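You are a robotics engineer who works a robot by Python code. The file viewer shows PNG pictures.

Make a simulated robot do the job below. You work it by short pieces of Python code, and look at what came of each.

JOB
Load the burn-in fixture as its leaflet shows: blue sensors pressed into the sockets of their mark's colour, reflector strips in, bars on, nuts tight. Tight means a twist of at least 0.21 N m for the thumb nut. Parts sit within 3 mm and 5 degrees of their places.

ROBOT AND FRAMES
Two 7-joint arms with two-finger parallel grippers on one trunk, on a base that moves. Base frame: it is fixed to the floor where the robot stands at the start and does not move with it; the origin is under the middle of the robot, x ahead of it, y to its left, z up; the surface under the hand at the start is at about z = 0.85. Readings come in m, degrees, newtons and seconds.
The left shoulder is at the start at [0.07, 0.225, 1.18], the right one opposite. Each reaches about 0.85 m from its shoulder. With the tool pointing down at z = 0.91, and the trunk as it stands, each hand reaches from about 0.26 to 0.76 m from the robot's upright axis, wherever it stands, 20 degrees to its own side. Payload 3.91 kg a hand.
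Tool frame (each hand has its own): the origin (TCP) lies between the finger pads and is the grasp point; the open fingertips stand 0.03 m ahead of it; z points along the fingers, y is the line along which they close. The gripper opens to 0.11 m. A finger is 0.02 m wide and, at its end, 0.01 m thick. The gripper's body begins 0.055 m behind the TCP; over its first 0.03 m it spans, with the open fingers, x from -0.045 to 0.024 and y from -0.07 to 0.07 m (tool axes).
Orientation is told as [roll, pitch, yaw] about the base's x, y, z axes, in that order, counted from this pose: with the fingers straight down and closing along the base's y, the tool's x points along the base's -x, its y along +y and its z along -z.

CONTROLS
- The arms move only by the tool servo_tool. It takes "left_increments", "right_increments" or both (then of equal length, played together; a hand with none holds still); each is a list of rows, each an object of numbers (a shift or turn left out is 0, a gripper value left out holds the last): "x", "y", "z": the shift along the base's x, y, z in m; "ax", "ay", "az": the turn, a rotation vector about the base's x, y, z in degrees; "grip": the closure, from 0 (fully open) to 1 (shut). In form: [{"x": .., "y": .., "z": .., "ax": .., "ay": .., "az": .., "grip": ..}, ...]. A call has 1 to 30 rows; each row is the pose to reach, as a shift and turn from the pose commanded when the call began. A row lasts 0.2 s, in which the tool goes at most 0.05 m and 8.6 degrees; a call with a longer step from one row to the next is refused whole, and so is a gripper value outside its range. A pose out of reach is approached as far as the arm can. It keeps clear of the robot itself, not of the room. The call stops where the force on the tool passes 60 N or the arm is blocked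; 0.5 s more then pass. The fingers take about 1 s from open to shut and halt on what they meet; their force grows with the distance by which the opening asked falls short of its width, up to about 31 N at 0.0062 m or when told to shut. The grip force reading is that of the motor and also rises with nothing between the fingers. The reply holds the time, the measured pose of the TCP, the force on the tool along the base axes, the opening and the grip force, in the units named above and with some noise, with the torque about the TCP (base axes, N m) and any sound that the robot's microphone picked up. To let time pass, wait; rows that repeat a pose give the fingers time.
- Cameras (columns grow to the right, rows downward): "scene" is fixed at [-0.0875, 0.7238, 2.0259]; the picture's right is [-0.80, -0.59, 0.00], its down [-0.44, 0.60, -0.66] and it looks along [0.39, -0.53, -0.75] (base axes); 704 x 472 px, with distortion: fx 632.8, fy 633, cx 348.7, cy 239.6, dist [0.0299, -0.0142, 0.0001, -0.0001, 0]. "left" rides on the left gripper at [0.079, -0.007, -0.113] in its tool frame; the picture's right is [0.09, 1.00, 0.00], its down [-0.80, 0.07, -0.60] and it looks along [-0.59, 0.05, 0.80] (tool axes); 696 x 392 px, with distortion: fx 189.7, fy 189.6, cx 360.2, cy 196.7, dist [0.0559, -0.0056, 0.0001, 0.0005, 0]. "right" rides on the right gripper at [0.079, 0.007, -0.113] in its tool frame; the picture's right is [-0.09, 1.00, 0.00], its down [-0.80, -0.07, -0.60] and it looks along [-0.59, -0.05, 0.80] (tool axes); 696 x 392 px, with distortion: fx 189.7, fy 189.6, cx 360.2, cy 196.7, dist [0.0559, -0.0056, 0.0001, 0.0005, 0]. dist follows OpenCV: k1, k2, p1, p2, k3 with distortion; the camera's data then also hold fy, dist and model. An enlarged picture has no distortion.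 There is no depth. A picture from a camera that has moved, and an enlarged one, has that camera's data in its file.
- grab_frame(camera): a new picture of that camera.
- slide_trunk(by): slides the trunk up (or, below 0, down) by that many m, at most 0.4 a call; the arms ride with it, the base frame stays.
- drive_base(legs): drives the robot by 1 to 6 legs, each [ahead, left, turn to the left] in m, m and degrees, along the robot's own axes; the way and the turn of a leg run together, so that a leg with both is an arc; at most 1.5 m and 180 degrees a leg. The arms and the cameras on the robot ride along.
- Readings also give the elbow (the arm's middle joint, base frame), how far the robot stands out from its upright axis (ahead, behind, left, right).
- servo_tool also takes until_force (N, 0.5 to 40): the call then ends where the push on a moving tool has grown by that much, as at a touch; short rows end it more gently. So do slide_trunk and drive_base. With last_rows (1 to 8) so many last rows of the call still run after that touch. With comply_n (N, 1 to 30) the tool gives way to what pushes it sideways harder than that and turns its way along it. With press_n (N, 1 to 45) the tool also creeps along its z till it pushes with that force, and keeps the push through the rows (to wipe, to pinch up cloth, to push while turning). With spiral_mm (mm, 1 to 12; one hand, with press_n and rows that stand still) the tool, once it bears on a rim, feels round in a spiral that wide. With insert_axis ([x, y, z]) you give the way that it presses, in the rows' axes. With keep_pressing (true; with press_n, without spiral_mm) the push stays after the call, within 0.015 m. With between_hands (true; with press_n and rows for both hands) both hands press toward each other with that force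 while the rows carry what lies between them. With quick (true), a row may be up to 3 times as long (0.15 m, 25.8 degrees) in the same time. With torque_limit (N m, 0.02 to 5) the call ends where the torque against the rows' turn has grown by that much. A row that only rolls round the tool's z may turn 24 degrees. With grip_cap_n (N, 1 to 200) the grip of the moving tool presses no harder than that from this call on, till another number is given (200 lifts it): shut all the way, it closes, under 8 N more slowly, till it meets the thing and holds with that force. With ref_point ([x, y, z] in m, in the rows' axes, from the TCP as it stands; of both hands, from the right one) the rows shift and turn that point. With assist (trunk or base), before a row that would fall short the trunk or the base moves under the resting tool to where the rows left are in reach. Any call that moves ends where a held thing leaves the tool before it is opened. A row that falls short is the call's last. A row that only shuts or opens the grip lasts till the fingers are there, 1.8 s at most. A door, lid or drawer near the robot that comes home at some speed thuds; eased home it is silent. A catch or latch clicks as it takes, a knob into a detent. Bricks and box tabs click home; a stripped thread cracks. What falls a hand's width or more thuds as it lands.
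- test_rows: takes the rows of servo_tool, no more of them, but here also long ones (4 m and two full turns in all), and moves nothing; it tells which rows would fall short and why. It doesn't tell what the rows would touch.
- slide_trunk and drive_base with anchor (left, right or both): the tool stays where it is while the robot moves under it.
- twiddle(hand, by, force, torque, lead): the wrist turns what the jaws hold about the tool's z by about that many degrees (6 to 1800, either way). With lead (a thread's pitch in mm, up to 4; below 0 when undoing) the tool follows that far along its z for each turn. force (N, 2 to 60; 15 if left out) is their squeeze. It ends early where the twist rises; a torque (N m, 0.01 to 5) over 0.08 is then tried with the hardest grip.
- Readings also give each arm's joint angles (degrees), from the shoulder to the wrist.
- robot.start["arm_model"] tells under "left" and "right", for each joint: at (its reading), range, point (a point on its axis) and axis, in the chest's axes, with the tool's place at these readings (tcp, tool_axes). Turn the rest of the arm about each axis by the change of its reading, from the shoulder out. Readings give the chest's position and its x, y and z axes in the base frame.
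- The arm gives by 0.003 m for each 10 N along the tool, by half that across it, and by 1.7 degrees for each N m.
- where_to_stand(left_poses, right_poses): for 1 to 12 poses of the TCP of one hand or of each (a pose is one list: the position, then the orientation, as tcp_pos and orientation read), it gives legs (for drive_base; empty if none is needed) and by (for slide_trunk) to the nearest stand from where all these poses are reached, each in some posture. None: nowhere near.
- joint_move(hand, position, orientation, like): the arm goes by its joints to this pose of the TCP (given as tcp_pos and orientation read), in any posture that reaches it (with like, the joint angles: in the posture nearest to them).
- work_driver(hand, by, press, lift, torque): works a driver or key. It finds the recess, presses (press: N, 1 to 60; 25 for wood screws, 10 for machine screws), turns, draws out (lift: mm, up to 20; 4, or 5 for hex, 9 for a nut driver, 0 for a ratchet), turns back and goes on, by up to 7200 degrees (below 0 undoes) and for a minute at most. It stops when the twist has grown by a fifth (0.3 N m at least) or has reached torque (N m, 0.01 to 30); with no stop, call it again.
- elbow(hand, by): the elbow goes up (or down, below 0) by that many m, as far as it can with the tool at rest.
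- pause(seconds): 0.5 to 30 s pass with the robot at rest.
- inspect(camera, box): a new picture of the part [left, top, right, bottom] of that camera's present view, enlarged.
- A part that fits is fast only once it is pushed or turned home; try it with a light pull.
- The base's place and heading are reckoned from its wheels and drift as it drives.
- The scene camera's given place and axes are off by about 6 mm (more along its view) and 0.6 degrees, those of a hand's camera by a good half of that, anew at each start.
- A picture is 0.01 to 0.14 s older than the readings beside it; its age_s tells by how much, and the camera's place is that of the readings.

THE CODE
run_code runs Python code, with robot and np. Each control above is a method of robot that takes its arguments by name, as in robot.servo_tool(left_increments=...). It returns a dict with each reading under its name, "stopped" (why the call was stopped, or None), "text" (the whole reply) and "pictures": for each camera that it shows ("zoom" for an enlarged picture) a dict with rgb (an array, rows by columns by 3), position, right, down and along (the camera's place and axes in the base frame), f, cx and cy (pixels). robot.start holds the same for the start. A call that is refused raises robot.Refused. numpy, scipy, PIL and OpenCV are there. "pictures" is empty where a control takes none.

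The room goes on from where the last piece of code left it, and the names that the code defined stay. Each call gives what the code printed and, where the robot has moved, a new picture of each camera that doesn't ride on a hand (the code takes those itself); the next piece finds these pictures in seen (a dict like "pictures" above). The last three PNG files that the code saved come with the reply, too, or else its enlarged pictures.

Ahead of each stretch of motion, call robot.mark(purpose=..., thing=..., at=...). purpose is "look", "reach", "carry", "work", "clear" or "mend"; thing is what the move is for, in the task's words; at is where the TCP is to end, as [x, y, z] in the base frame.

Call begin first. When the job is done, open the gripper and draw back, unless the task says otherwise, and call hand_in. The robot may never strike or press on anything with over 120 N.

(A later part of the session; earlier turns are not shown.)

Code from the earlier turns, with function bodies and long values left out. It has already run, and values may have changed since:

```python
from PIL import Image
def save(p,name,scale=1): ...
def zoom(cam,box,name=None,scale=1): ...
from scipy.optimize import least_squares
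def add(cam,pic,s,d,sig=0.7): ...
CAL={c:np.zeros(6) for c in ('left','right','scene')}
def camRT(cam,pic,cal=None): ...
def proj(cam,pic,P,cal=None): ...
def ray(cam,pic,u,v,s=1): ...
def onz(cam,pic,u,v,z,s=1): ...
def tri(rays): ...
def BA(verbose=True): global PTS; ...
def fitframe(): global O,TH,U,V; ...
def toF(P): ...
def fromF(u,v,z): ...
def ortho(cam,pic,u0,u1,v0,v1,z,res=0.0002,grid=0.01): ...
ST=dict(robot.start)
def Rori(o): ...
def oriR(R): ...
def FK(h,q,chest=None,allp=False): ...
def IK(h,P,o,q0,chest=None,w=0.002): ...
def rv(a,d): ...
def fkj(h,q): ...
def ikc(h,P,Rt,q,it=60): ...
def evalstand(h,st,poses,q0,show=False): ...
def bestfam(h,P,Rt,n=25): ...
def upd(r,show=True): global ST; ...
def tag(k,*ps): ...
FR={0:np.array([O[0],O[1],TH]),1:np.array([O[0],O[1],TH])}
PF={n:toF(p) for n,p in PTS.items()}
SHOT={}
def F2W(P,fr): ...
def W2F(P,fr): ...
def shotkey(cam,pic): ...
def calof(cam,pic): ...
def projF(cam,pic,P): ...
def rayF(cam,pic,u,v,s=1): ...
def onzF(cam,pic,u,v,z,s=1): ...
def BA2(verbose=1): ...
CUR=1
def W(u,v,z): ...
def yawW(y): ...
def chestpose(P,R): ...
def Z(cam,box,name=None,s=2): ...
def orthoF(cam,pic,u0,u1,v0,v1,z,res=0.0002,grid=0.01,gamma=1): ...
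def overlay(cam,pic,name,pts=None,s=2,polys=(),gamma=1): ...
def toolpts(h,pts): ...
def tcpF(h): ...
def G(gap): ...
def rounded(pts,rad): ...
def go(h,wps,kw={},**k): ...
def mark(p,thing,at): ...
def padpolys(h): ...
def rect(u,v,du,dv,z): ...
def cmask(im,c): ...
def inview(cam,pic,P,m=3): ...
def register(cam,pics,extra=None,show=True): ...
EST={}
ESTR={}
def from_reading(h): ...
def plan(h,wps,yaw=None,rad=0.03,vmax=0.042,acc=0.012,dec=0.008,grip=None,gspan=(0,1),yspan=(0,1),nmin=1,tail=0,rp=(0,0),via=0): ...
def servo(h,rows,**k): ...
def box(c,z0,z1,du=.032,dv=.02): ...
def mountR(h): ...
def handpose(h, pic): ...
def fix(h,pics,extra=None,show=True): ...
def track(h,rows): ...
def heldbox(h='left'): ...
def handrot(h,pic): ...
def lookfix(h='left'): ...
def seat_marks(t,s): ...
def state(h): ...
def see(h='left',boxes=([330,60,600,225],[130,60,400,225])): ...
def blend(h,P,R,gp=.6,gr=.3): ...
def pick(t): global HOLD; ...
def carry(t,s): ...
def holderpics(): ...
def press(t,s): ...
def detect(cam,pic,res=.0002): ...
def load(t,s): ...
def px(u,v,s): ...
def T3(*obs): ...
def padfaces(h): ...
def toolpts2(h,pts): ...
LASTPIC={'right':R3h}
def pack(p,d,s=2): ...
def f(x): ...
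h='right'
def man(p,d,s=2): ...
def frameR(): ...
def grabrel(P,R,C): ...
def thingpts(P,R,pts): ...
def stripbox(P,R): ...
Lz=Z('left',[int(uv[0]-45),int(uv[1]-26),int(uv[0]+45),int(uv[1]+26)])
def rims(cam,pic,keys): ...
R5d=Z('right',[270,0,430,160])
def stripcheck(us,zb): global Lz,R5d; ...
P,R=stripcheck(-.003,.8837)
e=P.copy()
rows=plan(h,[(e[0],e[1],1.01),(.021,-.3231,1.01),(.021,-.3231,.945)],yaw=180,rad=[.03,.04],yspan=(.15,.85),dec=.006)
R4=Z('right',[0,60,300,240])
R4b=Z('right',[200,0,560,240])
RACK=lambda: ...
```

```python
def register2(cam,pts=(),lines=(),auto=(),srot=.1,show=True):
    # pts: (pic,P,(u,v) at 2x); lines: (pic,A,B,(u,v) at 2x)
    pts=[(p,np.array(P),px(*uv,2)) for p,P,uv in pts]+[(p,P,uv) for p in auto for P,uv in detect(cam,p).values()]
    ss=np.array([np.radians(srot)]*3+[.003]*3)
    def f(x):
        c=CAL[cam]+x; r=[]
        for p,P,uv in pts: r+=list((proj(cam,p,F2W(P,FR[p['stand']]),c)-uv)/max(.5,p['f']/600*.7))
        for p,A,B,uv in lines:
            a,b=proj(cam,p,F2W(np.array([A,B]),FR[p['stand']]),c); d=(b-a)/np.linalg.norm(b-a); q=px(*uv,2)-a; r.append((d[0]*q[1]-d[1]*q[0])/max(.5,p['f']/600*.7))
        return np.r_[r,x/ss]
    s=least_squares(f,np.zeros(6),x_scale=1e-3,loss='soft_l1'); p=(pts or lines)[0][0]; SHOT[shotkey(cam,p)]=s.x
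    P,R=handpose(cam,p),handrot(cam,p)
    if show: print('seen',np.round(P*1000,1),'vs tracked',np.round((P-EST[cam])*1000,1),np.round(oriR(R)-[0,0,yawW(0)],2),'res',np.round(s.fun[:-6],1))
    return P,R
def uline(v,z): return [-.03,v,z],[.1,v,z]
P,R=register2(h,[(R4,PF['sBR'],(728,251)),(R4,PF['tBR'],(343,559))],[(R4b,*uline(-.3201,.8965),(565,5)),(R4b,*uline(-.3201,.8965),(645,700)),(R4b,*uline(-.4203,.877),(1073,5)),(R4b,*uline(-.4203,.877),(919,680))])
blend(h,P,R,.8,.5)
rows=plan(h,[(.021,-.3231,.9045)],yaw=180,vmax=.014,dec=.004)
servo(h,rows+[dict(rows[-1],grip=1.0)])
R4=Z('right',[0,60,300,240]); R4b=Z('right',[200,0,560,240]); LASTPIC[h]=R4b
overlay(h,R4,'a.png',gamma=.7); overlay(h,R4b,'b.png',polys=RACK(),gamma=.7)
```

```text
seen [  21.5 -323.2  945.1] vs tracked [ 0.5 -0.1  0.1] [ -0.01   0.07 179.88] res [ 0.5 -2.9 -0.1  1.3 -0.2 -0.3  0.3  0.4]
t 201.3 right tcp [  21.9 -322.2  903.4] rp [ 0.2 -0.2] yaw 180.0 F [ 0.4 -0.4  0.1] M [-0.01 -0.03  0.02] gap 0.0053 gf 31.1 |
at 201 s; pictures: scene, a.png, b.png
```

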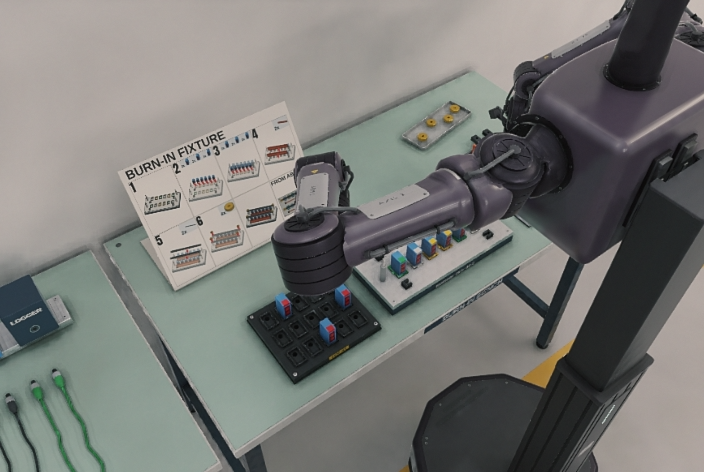

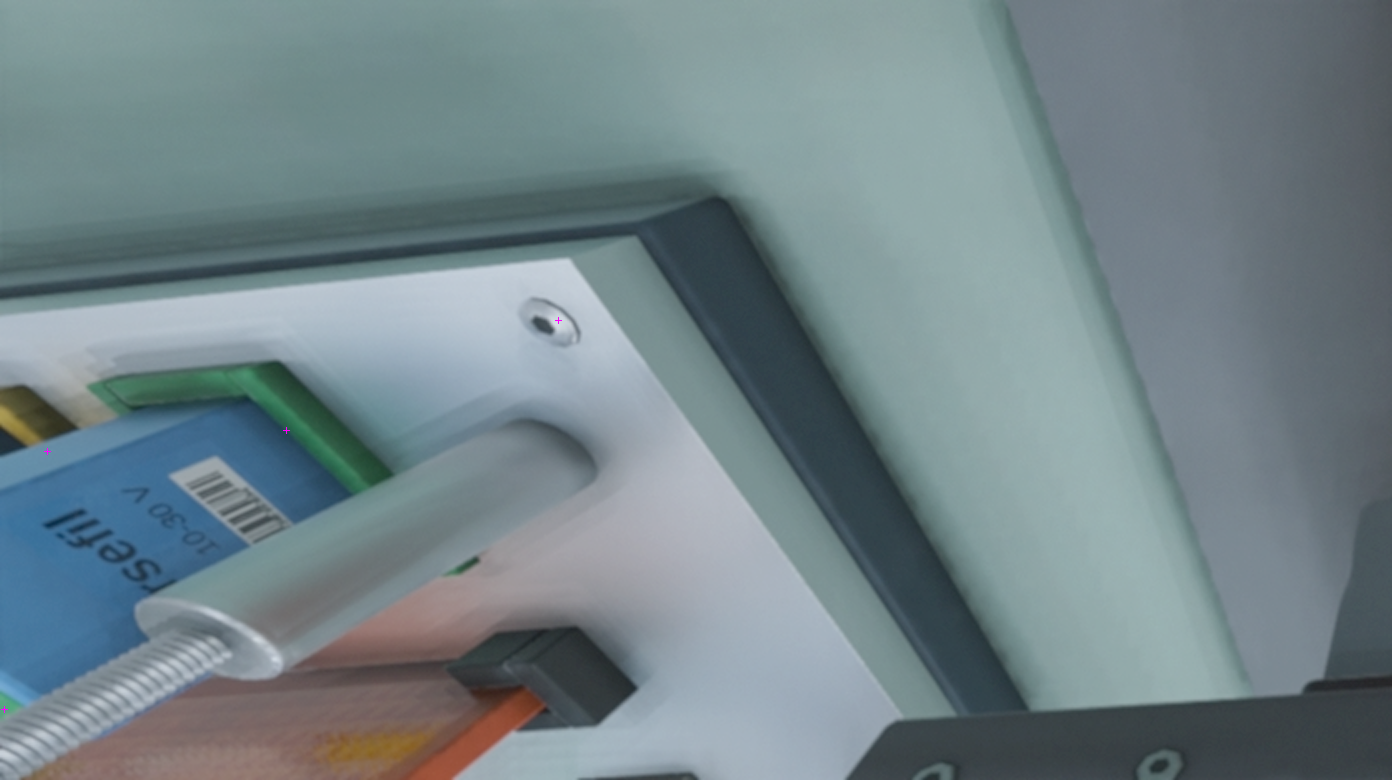

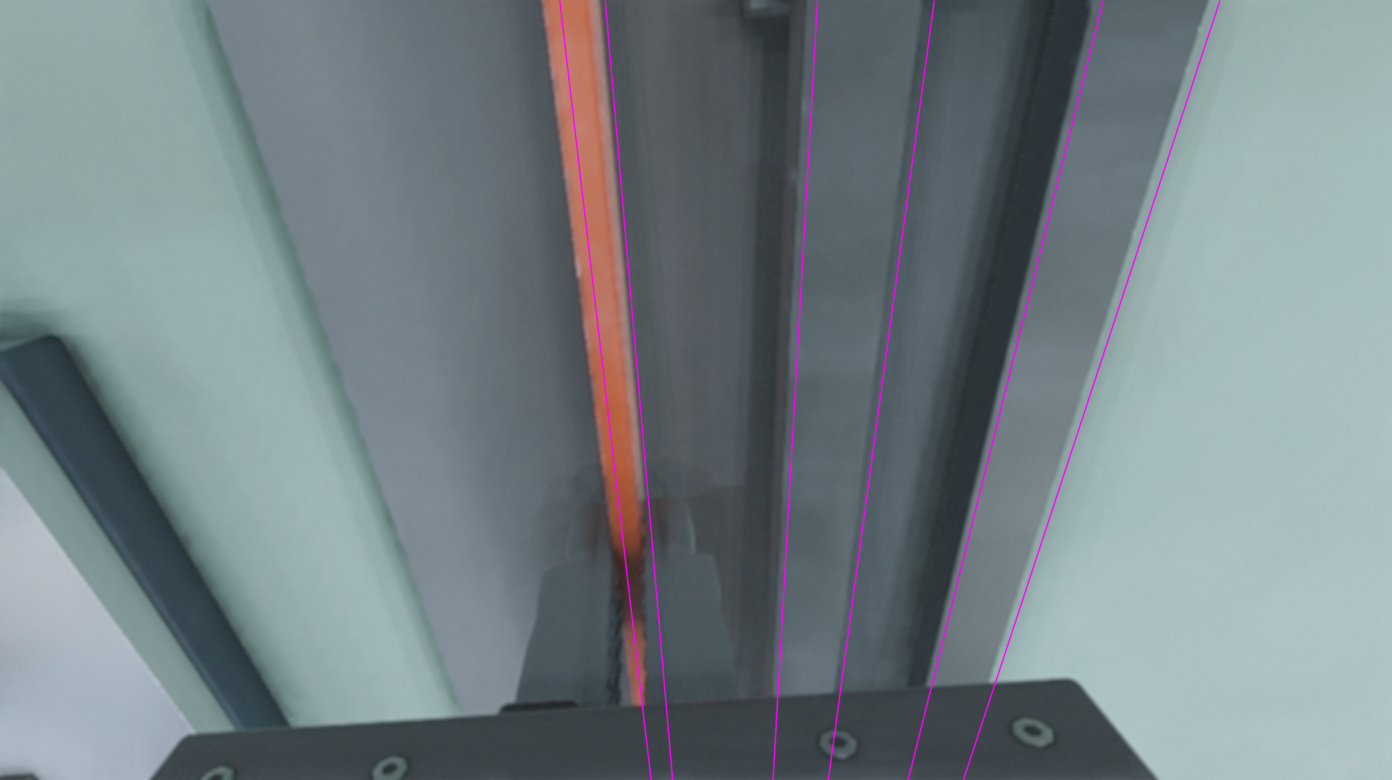

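```python
Pg,Rg=register2(h,[(R4,PF['sBR'],(543,325))],[(R4b,*uline(-.4203,.877),(1206,5)),(R4b,*uline(-.4203,.877),(988,680))])
REL=grabrel(Pg,Rg,(.021,Pg[1],.8968)); print(REL)
blend(h,Pg,Rg,.5,.3); e=EST[h].copy(); dv_=-(Pg[0]-.021)*-1
print('hand is off the middle by',Pg[0]-.021)
vt=-(Pg[0]-.021)   # +u in the rack turns into -v
mark('carry','second reflector strip, to the front holders',(-.105,0,.934))
rows=plan(h,[(e[0],e[1],1.035),(-.104,-.02,1.035),(-.104,vt,1.0),(-.104,vt,.952)],yaw=90,rad=[.05,.02,.02],yspan=(.15,.8),vmax=.035,dec=.005); print(len(rows))
t=robot.test_rows(right_increments=rows)['text']; print(t)
if 'every row' in t:
    servo(h,rows); P,R=stripcheck(-.105,.9007)
    full=dict(robot.grab_frame(camera='left')['pictures']['left'],stand=CUR)
    Z('scene',[390,215,500,300],'c.png',2)
```

```text
seen [  22.6 -323.6  903.9] vs tracked [ 1.6 -0.5 -0.6] [  0.03  -0.06 180.05] res [ 0.  -0.   0.3 -0.6]
(array([-0.0016, -0.    ,  0.0071]), array([[ 1.    ,  0.001 , -0.0011],
       [ 0.0009, -1.    ,  0.0004],
       [-0.0011, -0.0005, -1.    ]]))
hand is off the middle by 0.001633893918682839
22
every row is in reach
t 206.1 right tcp [-103.1   -0.3  951.9] rp [0.1 0. ] yaw 89.9 F [-0.1  0.1 -0.7] M [0.03 0.02 0.01] gap 0.0052 gf 30.5 | 
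[-0.1047 -0.0017  0.952 ] [-0.0035  0.2587 89.9053] [[-0.1043  0.1297  0.9002]
 [-0.105  -0.1303  0.9016]]
at 206 s; pictures: scene, a.png, c.png
```

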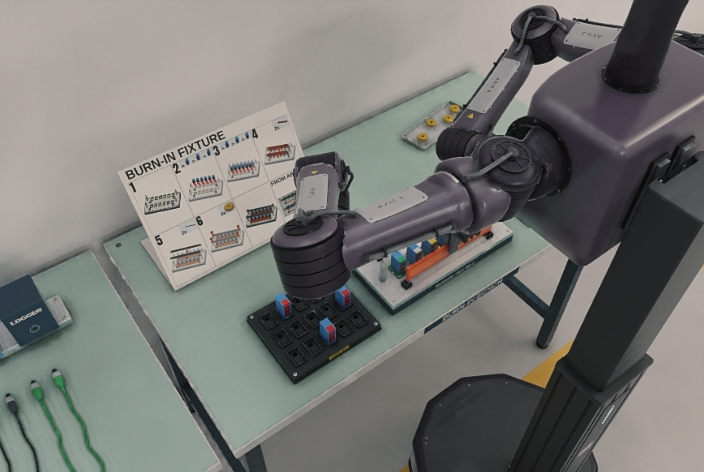

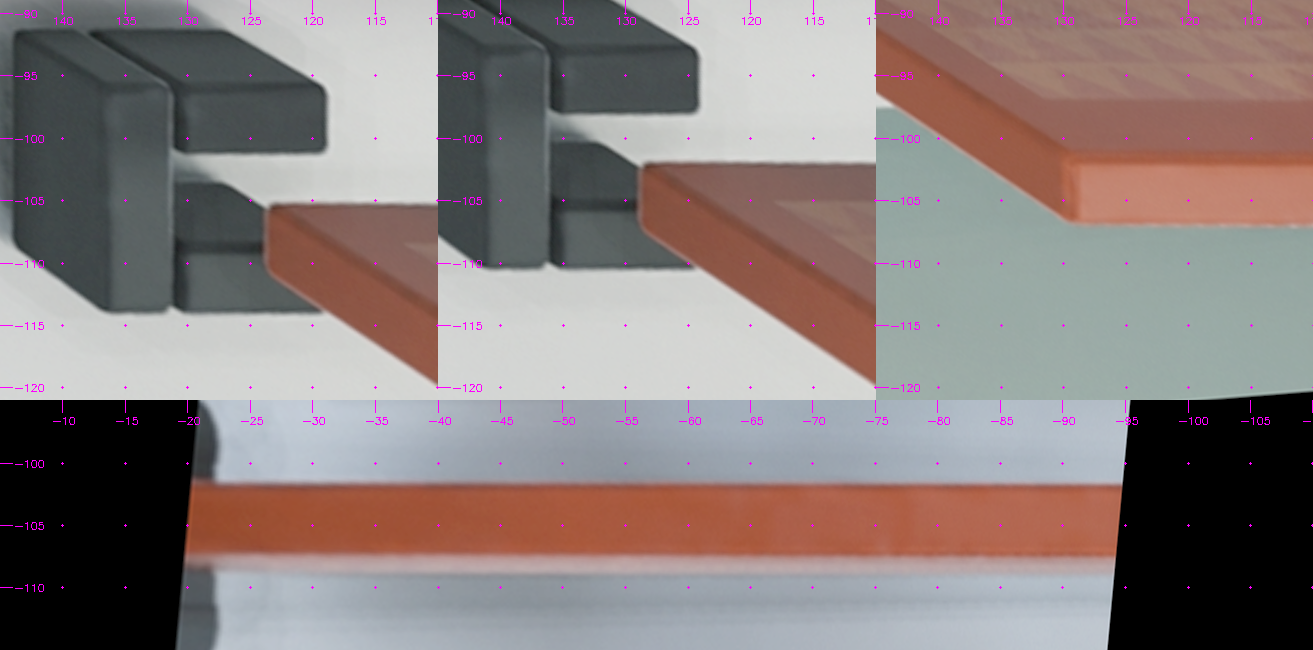

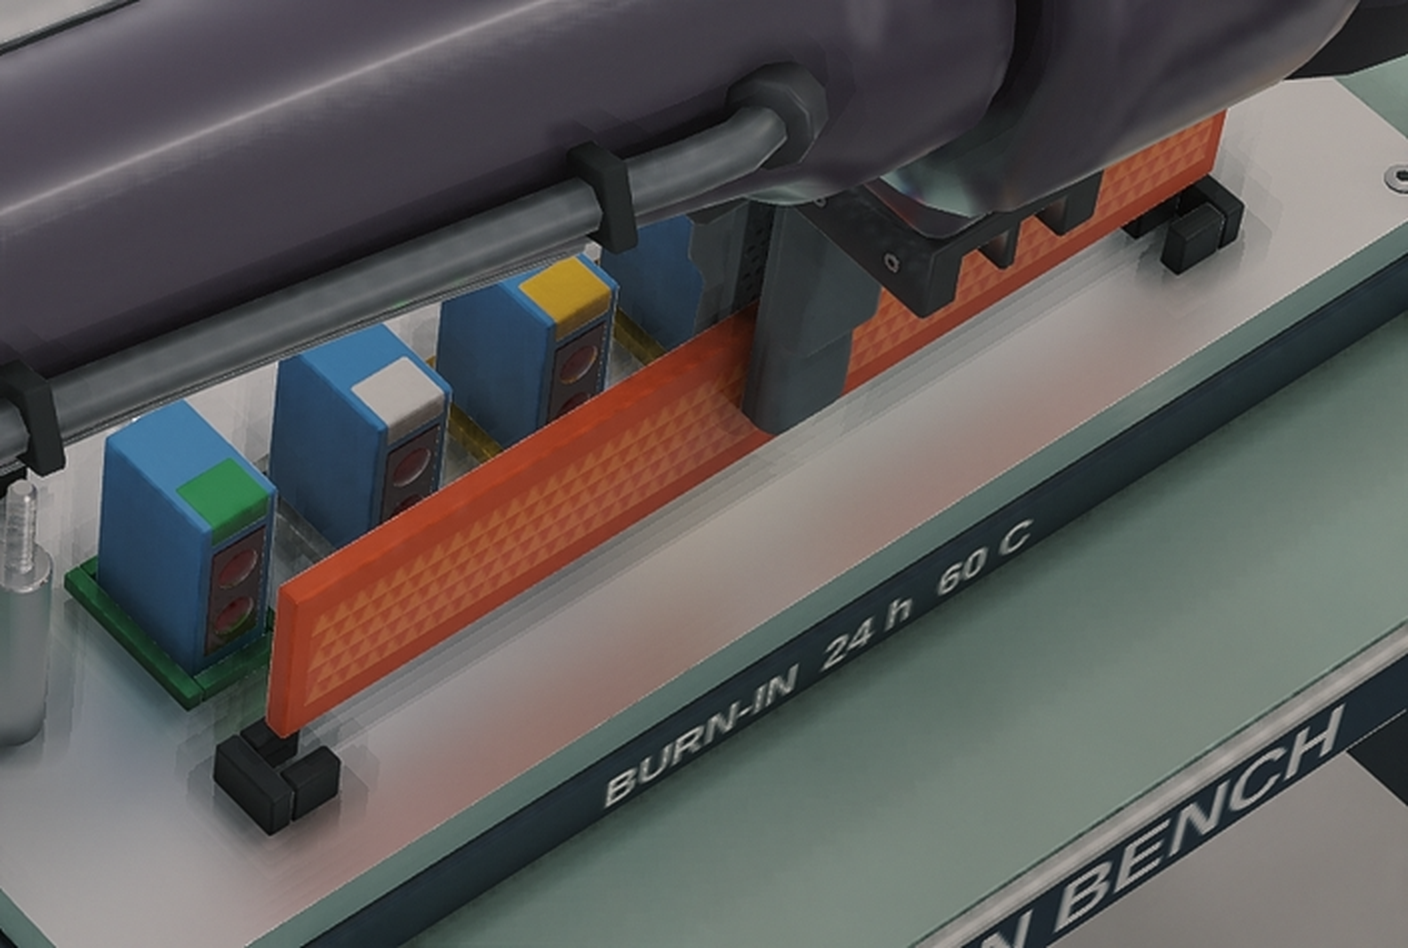

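```python
EST[h]=P.copy(); e=P.copy()
go(h,[(e[0]-.0002,e[1]+.0005,e[2]-.003),(e[0]-.0002,e[1]+.0005,.9305)],rad=.001,vmax=.0035,kw=dict(until_force=6))
P,R=stripcheck(-.105,.8837)
Z('scene',[390,215,500,300],'c.png',2)
```

```text
t 208.3 right tcp [-103.5    1.5  932.4] rp [ 0.2 -0.1] yaw 90.0 F [-0.1 -0.3 -1. ] M [ 0.01 -0.01  0.06] gap 0.0052 gf 31.1 | stopped in row 7 (right hand): the force on the tool changed by as much as was asked; the commanded pose now lies on the row's line, as far along as the tool got
[-0.1043 -0.0007  0.9322] [ 0.1717 -0.1219 90.0123] [[-0.1043  0.131   0.8813]
 [-0.1045 -0.129   0.881 ]]
at 208 s; pictures: scene, a.png, c.png
```

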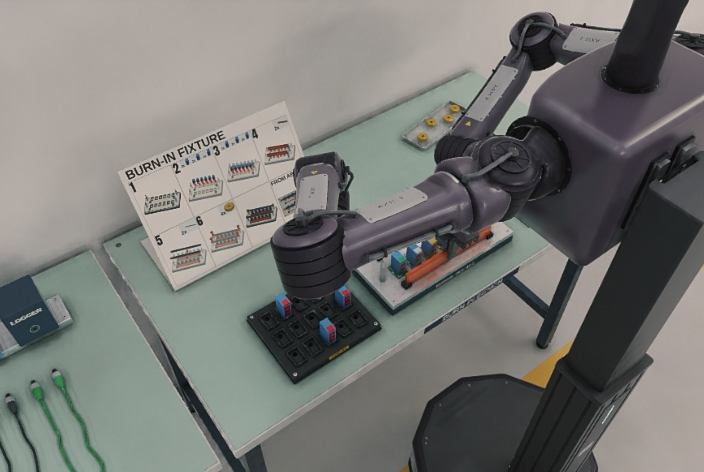

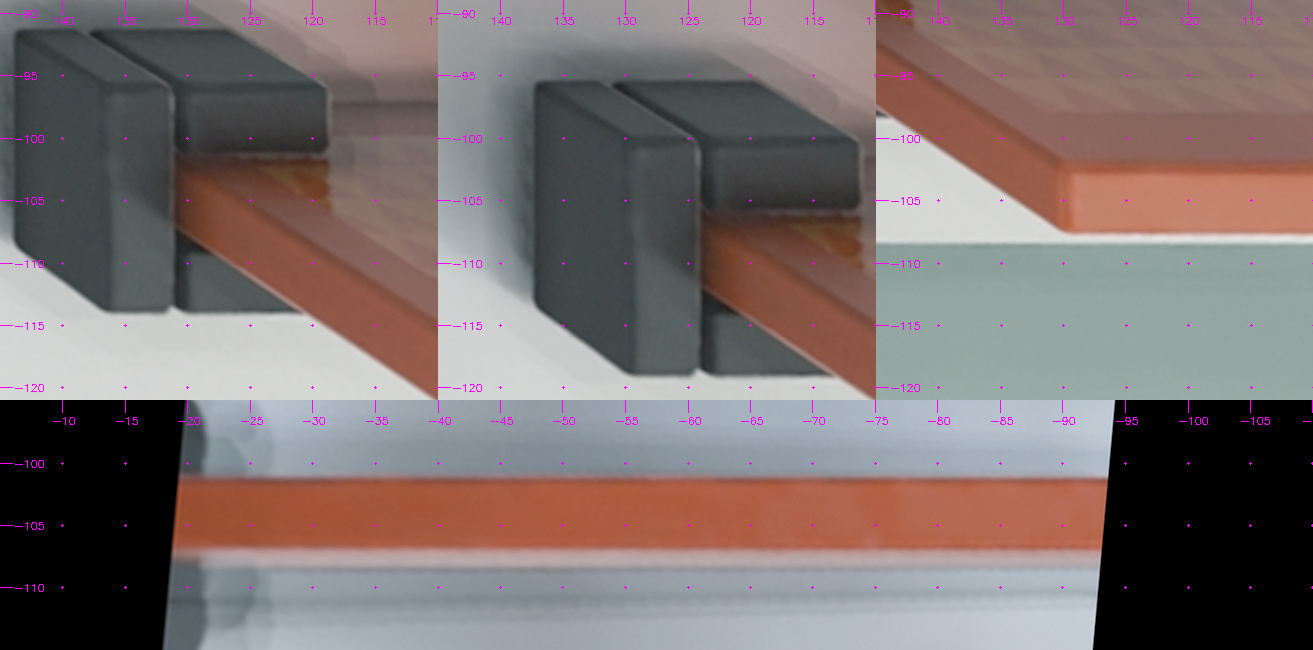

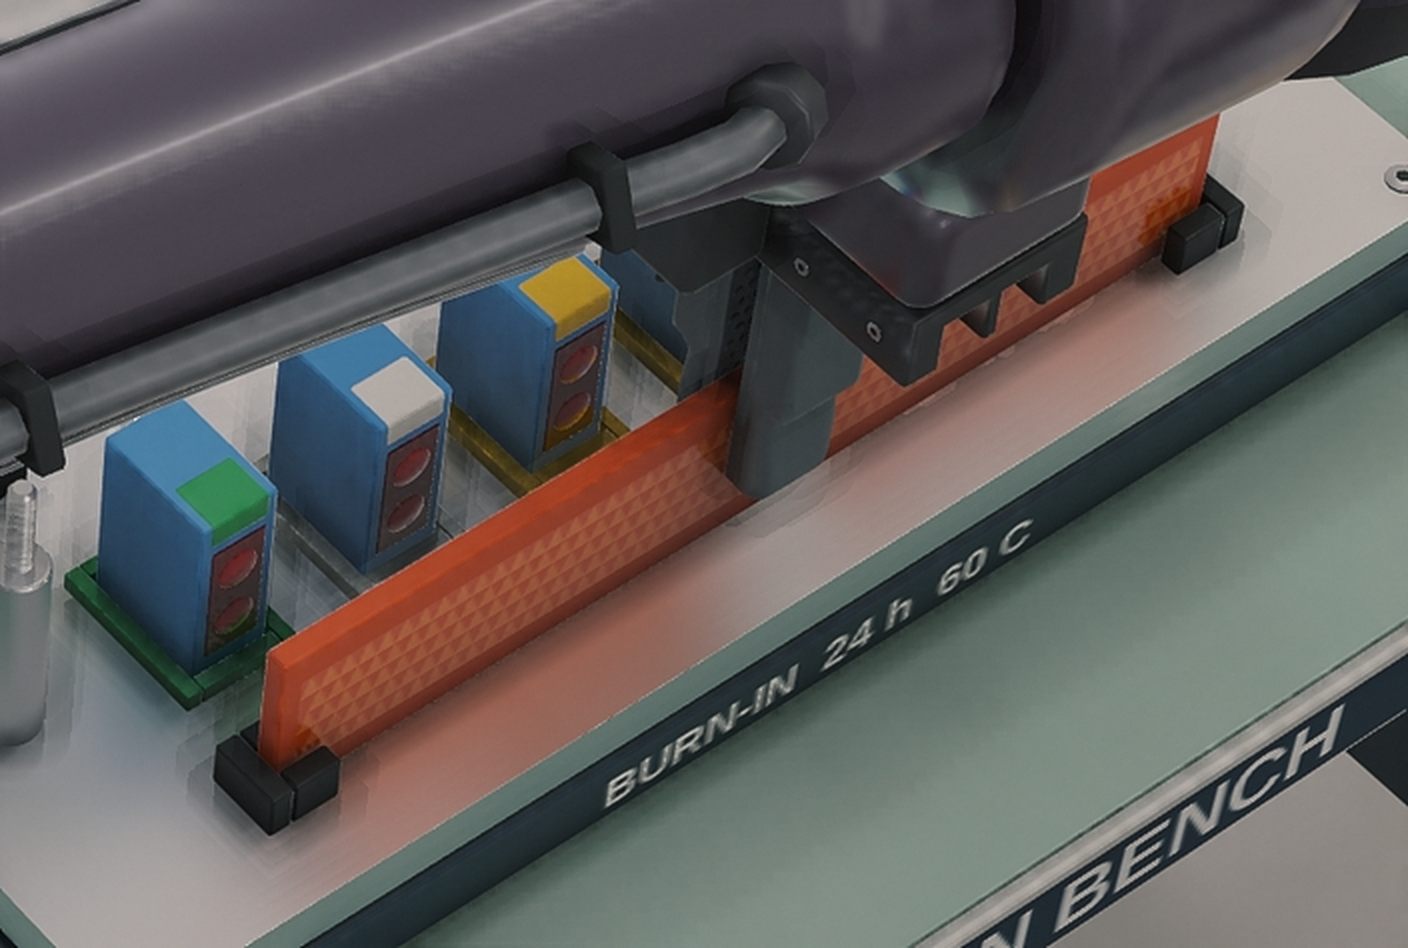

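```python
full=dict(robot.grab_frame(camera='left')['pictures']['left'],stand=CUR)
print(projF('left',full,np.array([[.043,.16,.956],[.043,.16,.975],[-.059,.16,.956]])))
EST[h]=P.copy(); e=P.copy()
mark('clear','second reflector strip',(e[0],e[1],1.0))
servo(h,[dict(grip=G(.03))])
mark('reach','bar',(.021,-.3673,.893))
rows=plan(h,[(e[0],e[1],1.01),(.021,-.3673,1.01),(.021,-.3673,.93)],yaw=180,rad=[.03,.05],yspan=(.15,.85),dec=.006); print(len(rows))
servo(h,rows)
R4=Z('right',[0,60,300,240]); R4b=Z('right',[160,0,560,240]); LASTPIC[h]=R4b
RACK=lambda:[rect(.021,v,.348,.018,.877) for v in(-.3673,-.4113)]+[rect(u,-.389,.012,.076,.865) for u in(.121,-.079)]
overlay(h,R4,'a.png',gamma=.7); overlay(h,R4b,'b.png',polys=RACK(),gamma=.7)
print(handpose(h,R4b),oriR(handrot(h,R4b))-[0,0,yawW(0)])
```

```text
[[575.4491  14.9934]
 [603.4876   9.7085]
 [495.5154 153.496 ]]
t 209.0 right tcp [-104.6    1.2  932.1] rp [0.4 0. ] yaw 90.0 F [-0.3  0.2 -0.2] M [-0.   -0.02 -0.01] gap 0.0303 gf 0.0 | 
20
t 214.0 right tcp [  21.7 -366.8  929.2] rp [ 0.1 -0.2] yaw 179.7 F [ 0.2  0.1 -0.3] M [-0.01  0.01 -0.02] gap 0.0303 gf 0.0 | 
[ 0.0219 -0.3651  0.9295] [  0.0332   0.0503 179.7604]
at 214 s; pictures: scene, a.png, b.png
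```

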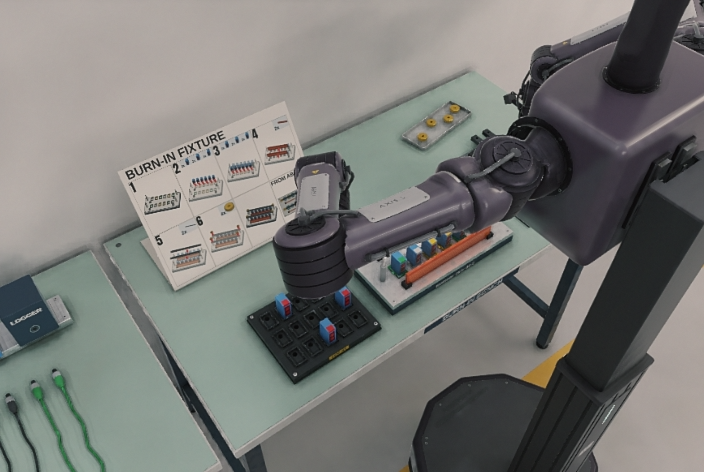

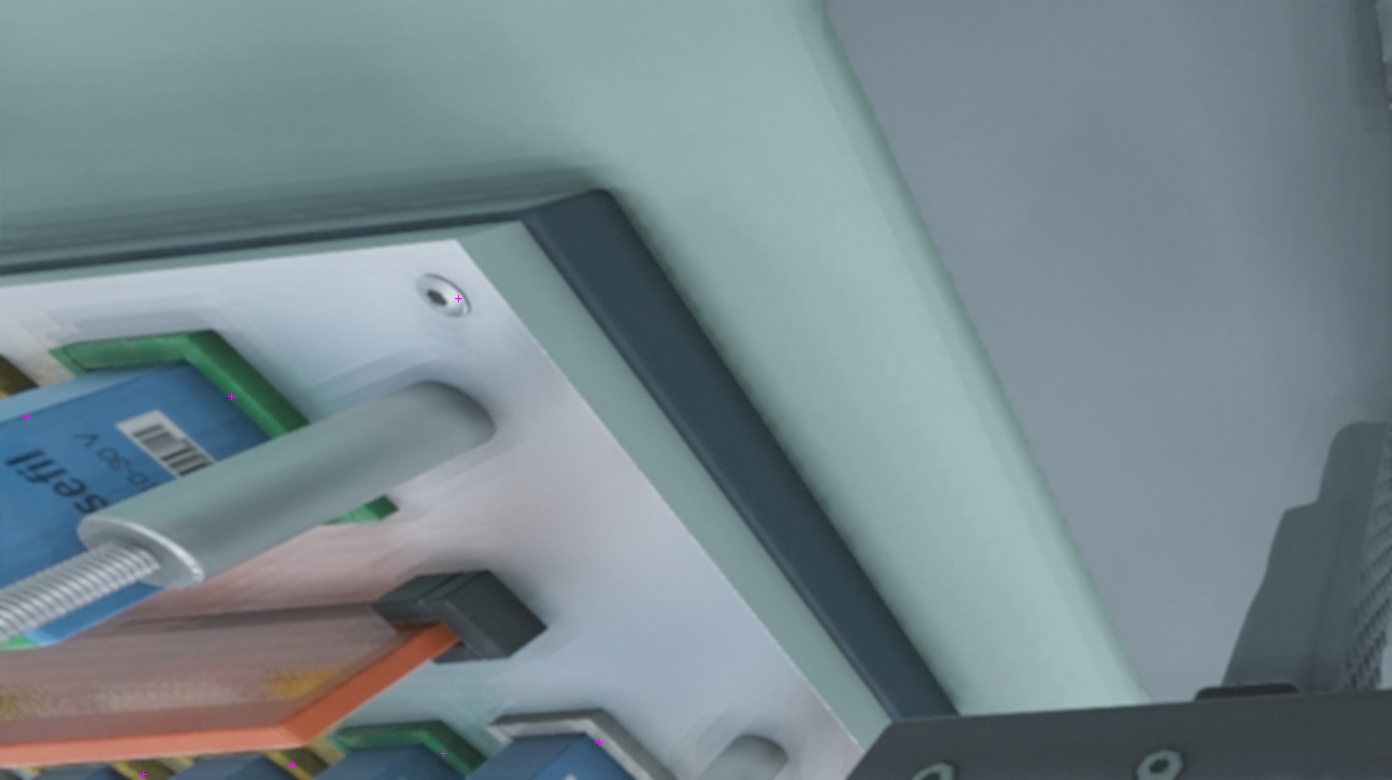

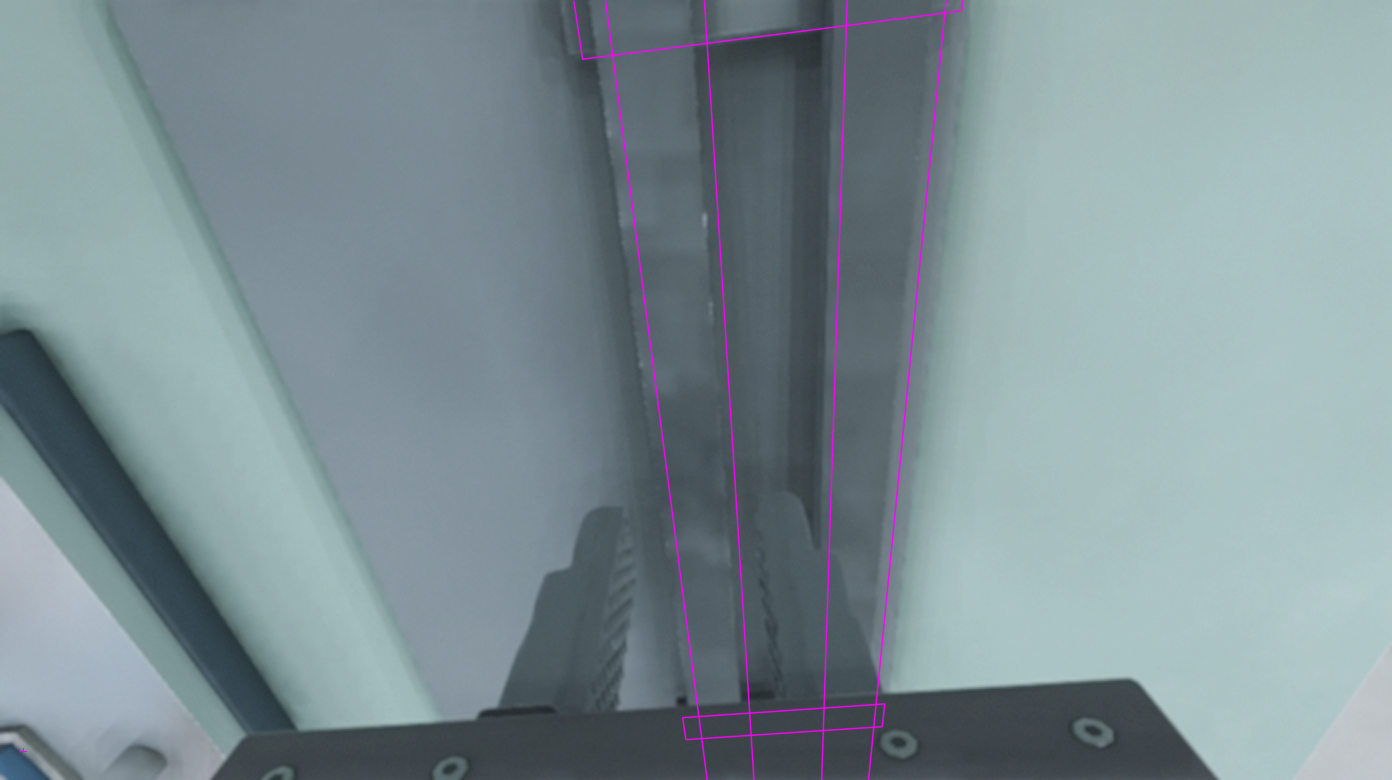

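```python
P,R=register2(h,[(R4,PF['sBR'],(437,296))],[(R4b,*uline(-.3583,.877),(593,20)),(R4b,*uline(-.3583,.877),(688,690)),(R4b,*uline(-.4203,.877),(930,30)),(R4b,*uline(-.4203,.877),(873,620))])
blend(h,P,R,.8,.6)
rows=plan(h,[(.0213,-.3673,.893)],yaw=180,vmax=.014,dec=.004)
servo(h,rows+[dict(rows[-1],grip=1.0)])
assert .016<ST['right_finger_gap']<.019
e=EST[h].copy()
REL=(np.array([0,0,.016]),np.diag([1.,-1,-1]))
mark('carry','bar, onto the back studs',(.043,0,.96))
rows=plan(h,[(e[0],e[1],1.03),(.043,-.02,1.03),(.043,0,1.01),(.043,0,.991)],yaw=90,rad=[.05,.02,.01],yspan=(.15,.85),vmax=.033,dec=.005); print(len(rows))
t=robot.test_rows(right_increments=rows)['text']; print(t)
def barcheck(us):
    global R5d,Lz
    R5=[Z('right',[130,0,400,150]),Z('right',[330,0,600,150]),Z('right',[130,100,400,250]),Z('right',[330,100,600,250])]
    register('right',R5); P,R=handpose('right',R5[0]),handrot('right',R5[0]); print(P,oriR(R)-[0,0,yawW(0)],thingpts(P,R,[[-.16,0,0],[.16,0,0]]))
    Lp=[Z('left',[420,0,696,150]),Z('left',[420,100,696,230]),Z('left',[200,0,470,200])]; register('left',Lp,show=False)
    full=dict(robot.grab_frame(camera='left')['pictures']['left'],stand=CUR); zt=P[2]-.016
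    uv=projF('left',full,np.array([us,.16,(zt+.945)/2])); Lz=Z('left',[int(uv[0]-55),int(max(0,uv[1]-31)),int(uv[0]+55),int(max(62,uv[1]+31))])
    row=[orthoF('left',Lz,us-.016,us+.016,.14,.18,z,res=.00009,grid=.005,gamma=.6) for z in(.9561,zt-.012,zt)]
    R5d=Z('right',[250,0,450,160]); a=orthoF('right',R5d,us-.014,us+.014,-.115,.005,zt,res=.00009,grid=.005,gamma=.6)
    t=np.hstack(row); w=min(t.shape[1],a.shape[1]); Image.fromarray(np.vstack([t[:,:w],a[:,:w]])).save('a.png')
    overlay('left',Lz,'b.png',gamma=.7)
    return P,R
if 'every row' in t:
    servo(h,rows); P,R=barcheck(.043)
```

```text
seen [  21.2 -367.7  928.9] vs tracked [ 0.2 -0.4 -1.1] [  0.06   0.03 179.78] res [ 0.1 -0.  -0.2  1.   0.4 -3. ]
t 216.0 right tcp [  19.9 -365.7  893. ] rp [ 0.  -0.3] yaw 180.4 F [-0.  -0.5  0.4] M [-0.01 -0.04  0.02] gap 0.0175 gf 31.0 | 
21
every row is in reach
t 221.2 right tcp [ 42.9   1.6 990.2] rp [ 0.2 -0.2] yaw 90.0 F [-0.3  0.1 -1.8] M [-0.01  0.01 -0.01] gap 0.0175 gf 30.9 | 
true-read [-1.35 -3.31 -0.05] rot [0.02 0.   0.05] n [['kF4', 'kF5'], ['kF2', 'kF3']] rms 0.74
[0.0417 0.0001 0.9913] [ 0.1308 -0.0743 89.9507] [[ 0.0418  0.1601  0.9755]
 [ 0.0415 -0.1599  0.9751]]
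at 221 s; pictures: scene, a.png, b.png
```

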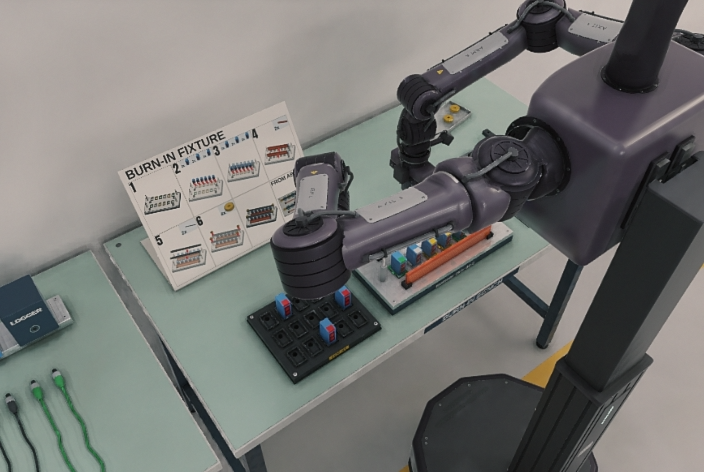

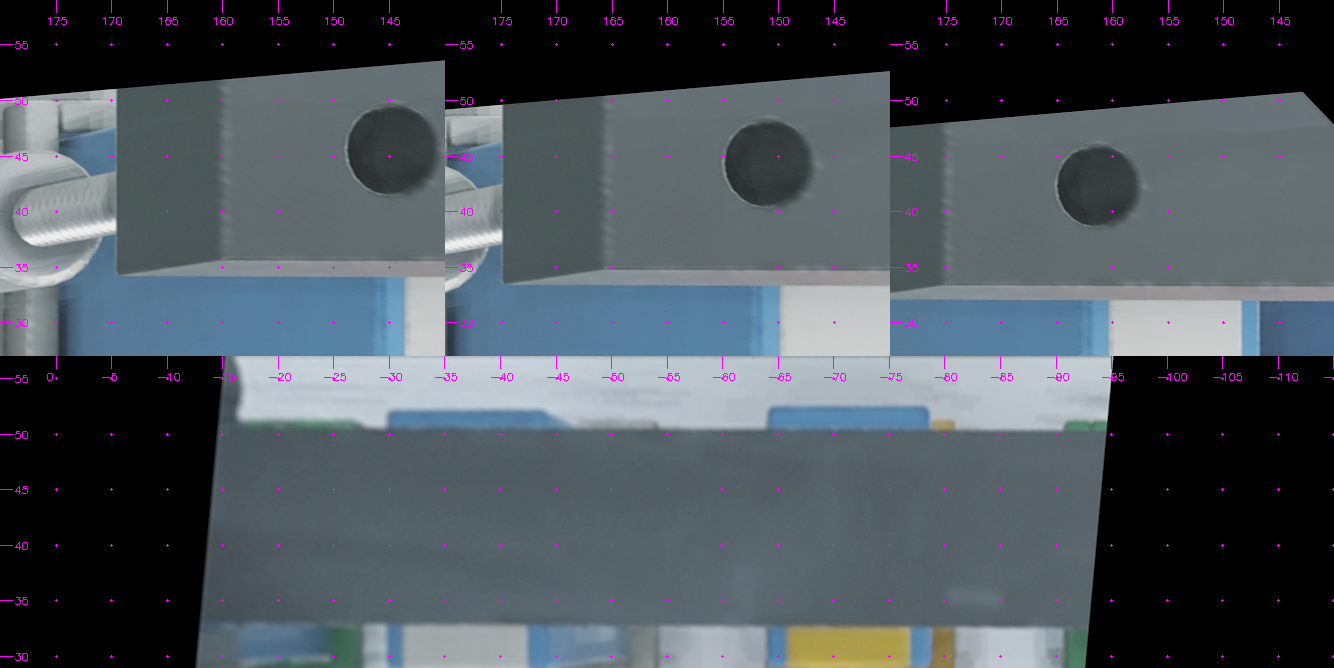

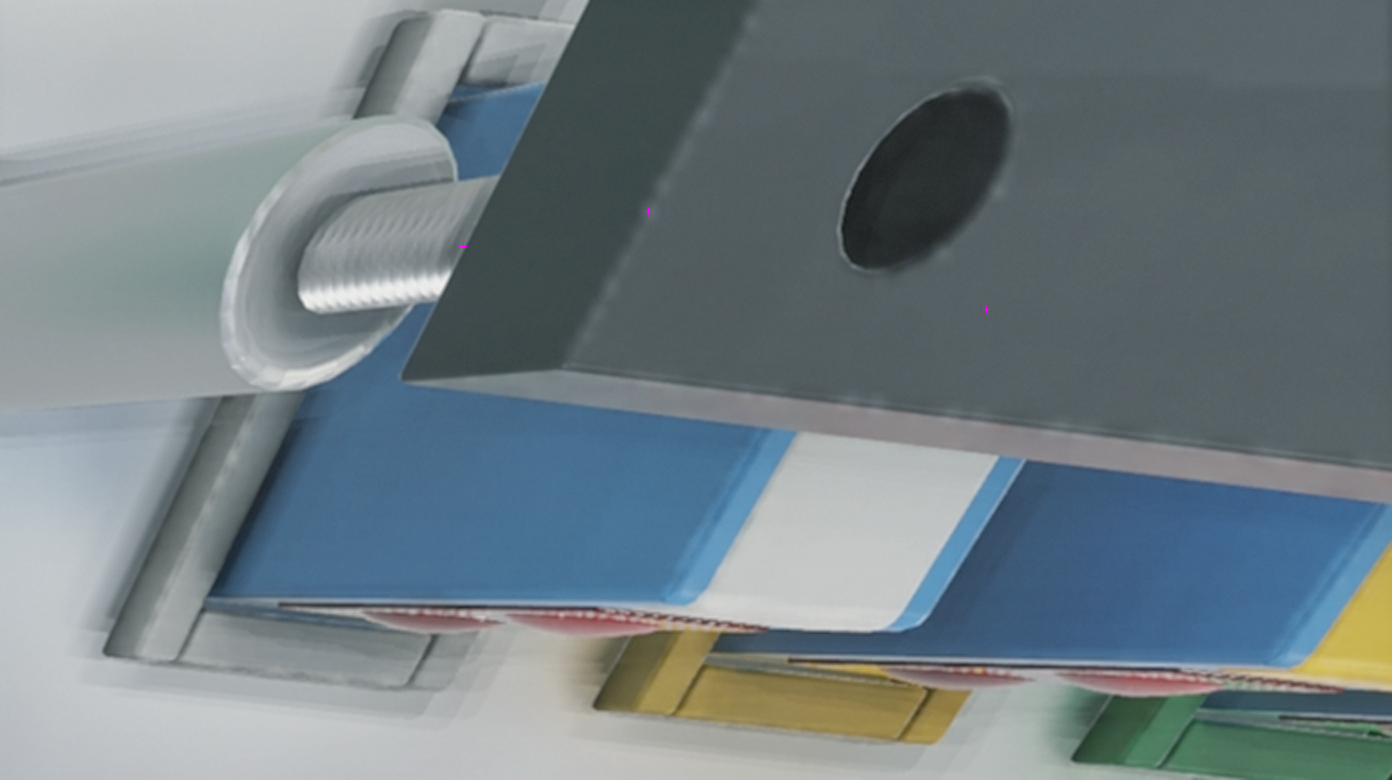

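```python
EST[h]=P.copy(); e=P.copy(); ESTR[h]=Rori([0,0,yawW(90)])
go(h,[(e[0]+.0011,e[1]-.0002,.9865)],yaw=90.15,vmax=.003,nmin=2)
P,R=barcheck(.043)
Image.fromarray(orthoF('left',Lz,.027,.059,.14,.18,.9317,res=.00005,grid=.005,gamma=.9)).save('c.png')
```

```text
t 222.1 right tcp [ 44.7   2.  986.8] rp [ 0.2 -0.1] yaw 90.0 F [-0.1  0.2 -2.8] M [ 0.    0.02 -0.01] gap 0.0175 gf 30.6 | 
true-read [-1.98 -3.44 -0.47] rot [-0.    0.01  0.  ] n [['kF4', 'kF5'], ['kF2', 'kF3']] rms 0.69
[ 0.0431 -0.0003  0.9867] [ 0.1322 -0.0886 90.0061] [[ 0.043   0.1597  0.9709]
 [ 0.0431 -0.1602  0.9704]]
at 222 s; pictures: scene, a.png, b.png, c.png
```

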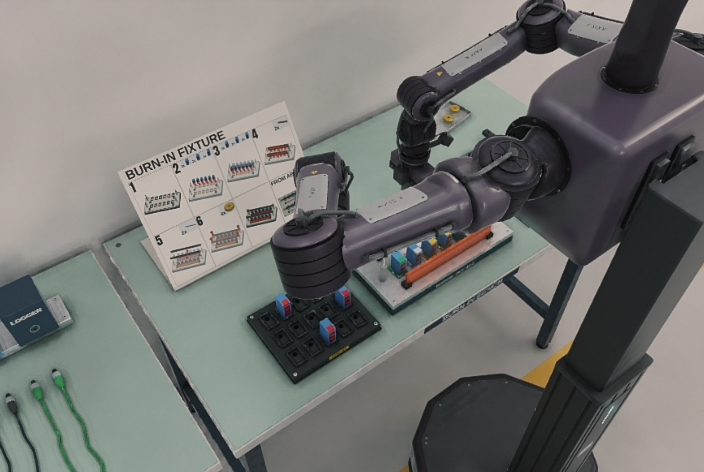

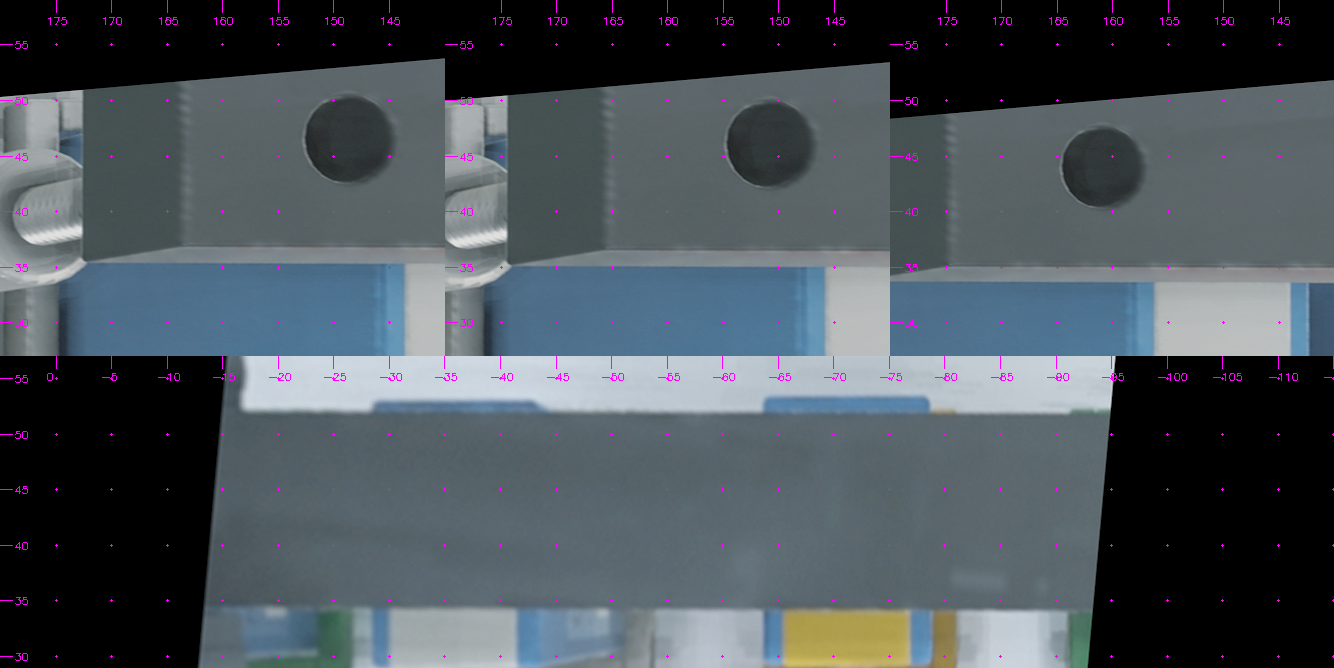

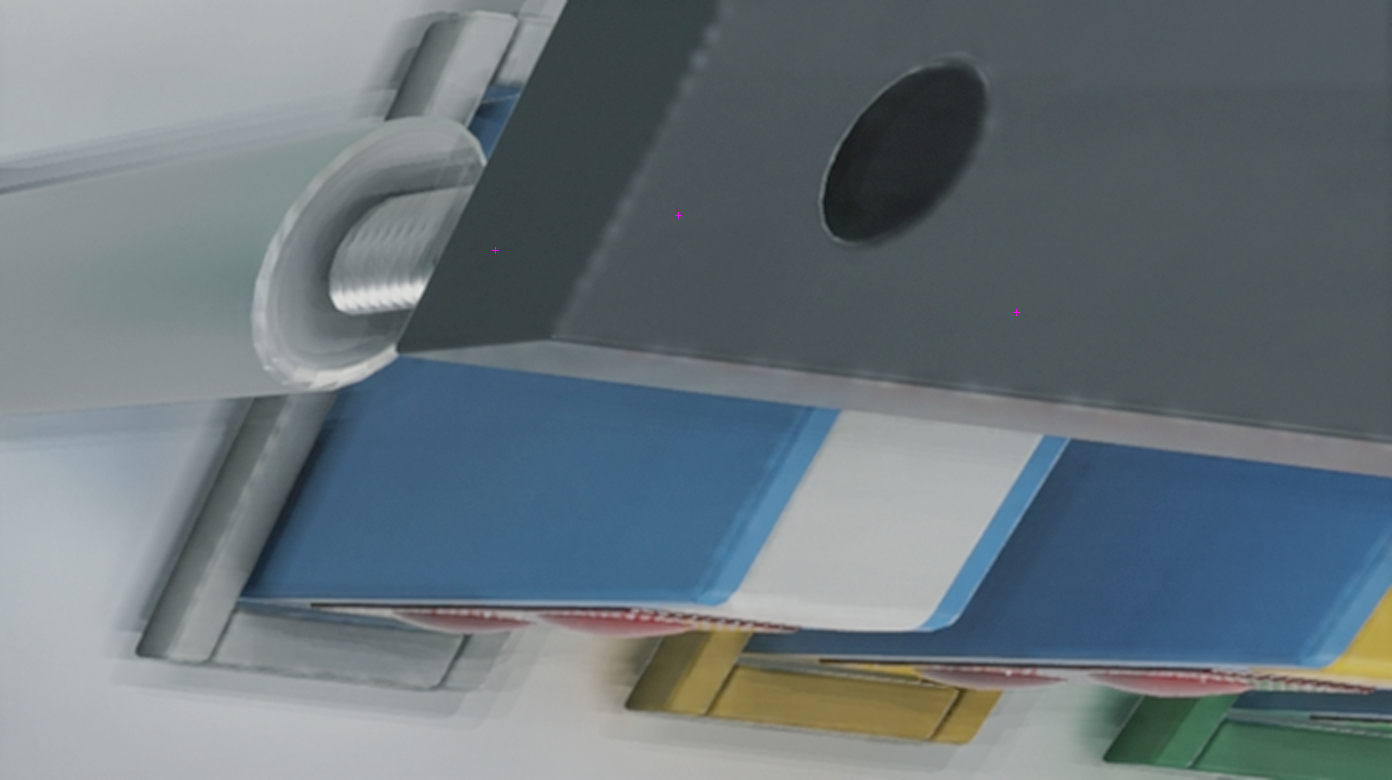

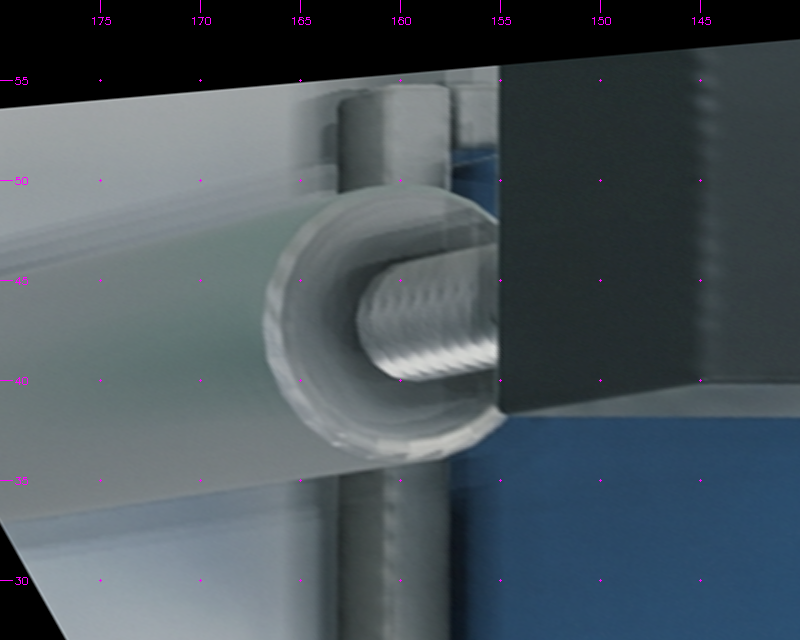

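```python
EST[h]=P.copy(); e=P.copy()
go(h,[(e[0]-.0004,e[1]-.0002,e[2]-.002),(e[0]-.0004,e[1]-.0002,.958)],yaw=90.27,yspan=(0,.1),rad=.001,vmax=.004,kw=dict(until_force=6))
P,R=barcheck(.043)
```

```text
t 224.0 right tcp [ 43.8   1.2 960.6] rp [ 0.3 -0.2] yaw 90.5 F [-0.8  0.2  2.2] M [0.35 0.03 0.01] gap 0.0175 gf 31.0 | 
true-read [-1.61 -2.33 -0.82] rot [-0.02  0.01  0.02] n [['kF4', 'kF5'], ['kF3', 'kF4']] rms 0.79
[ 0.0427 -0.0003  0.9599] [ 0.1243 -0.1268 90.439 ] [[ 0.0414  0.1597  0.9442]
 [ 0.0439 -0.1603  0.9435]]
at 224 s; pictures: scene, a.png, b.png
```

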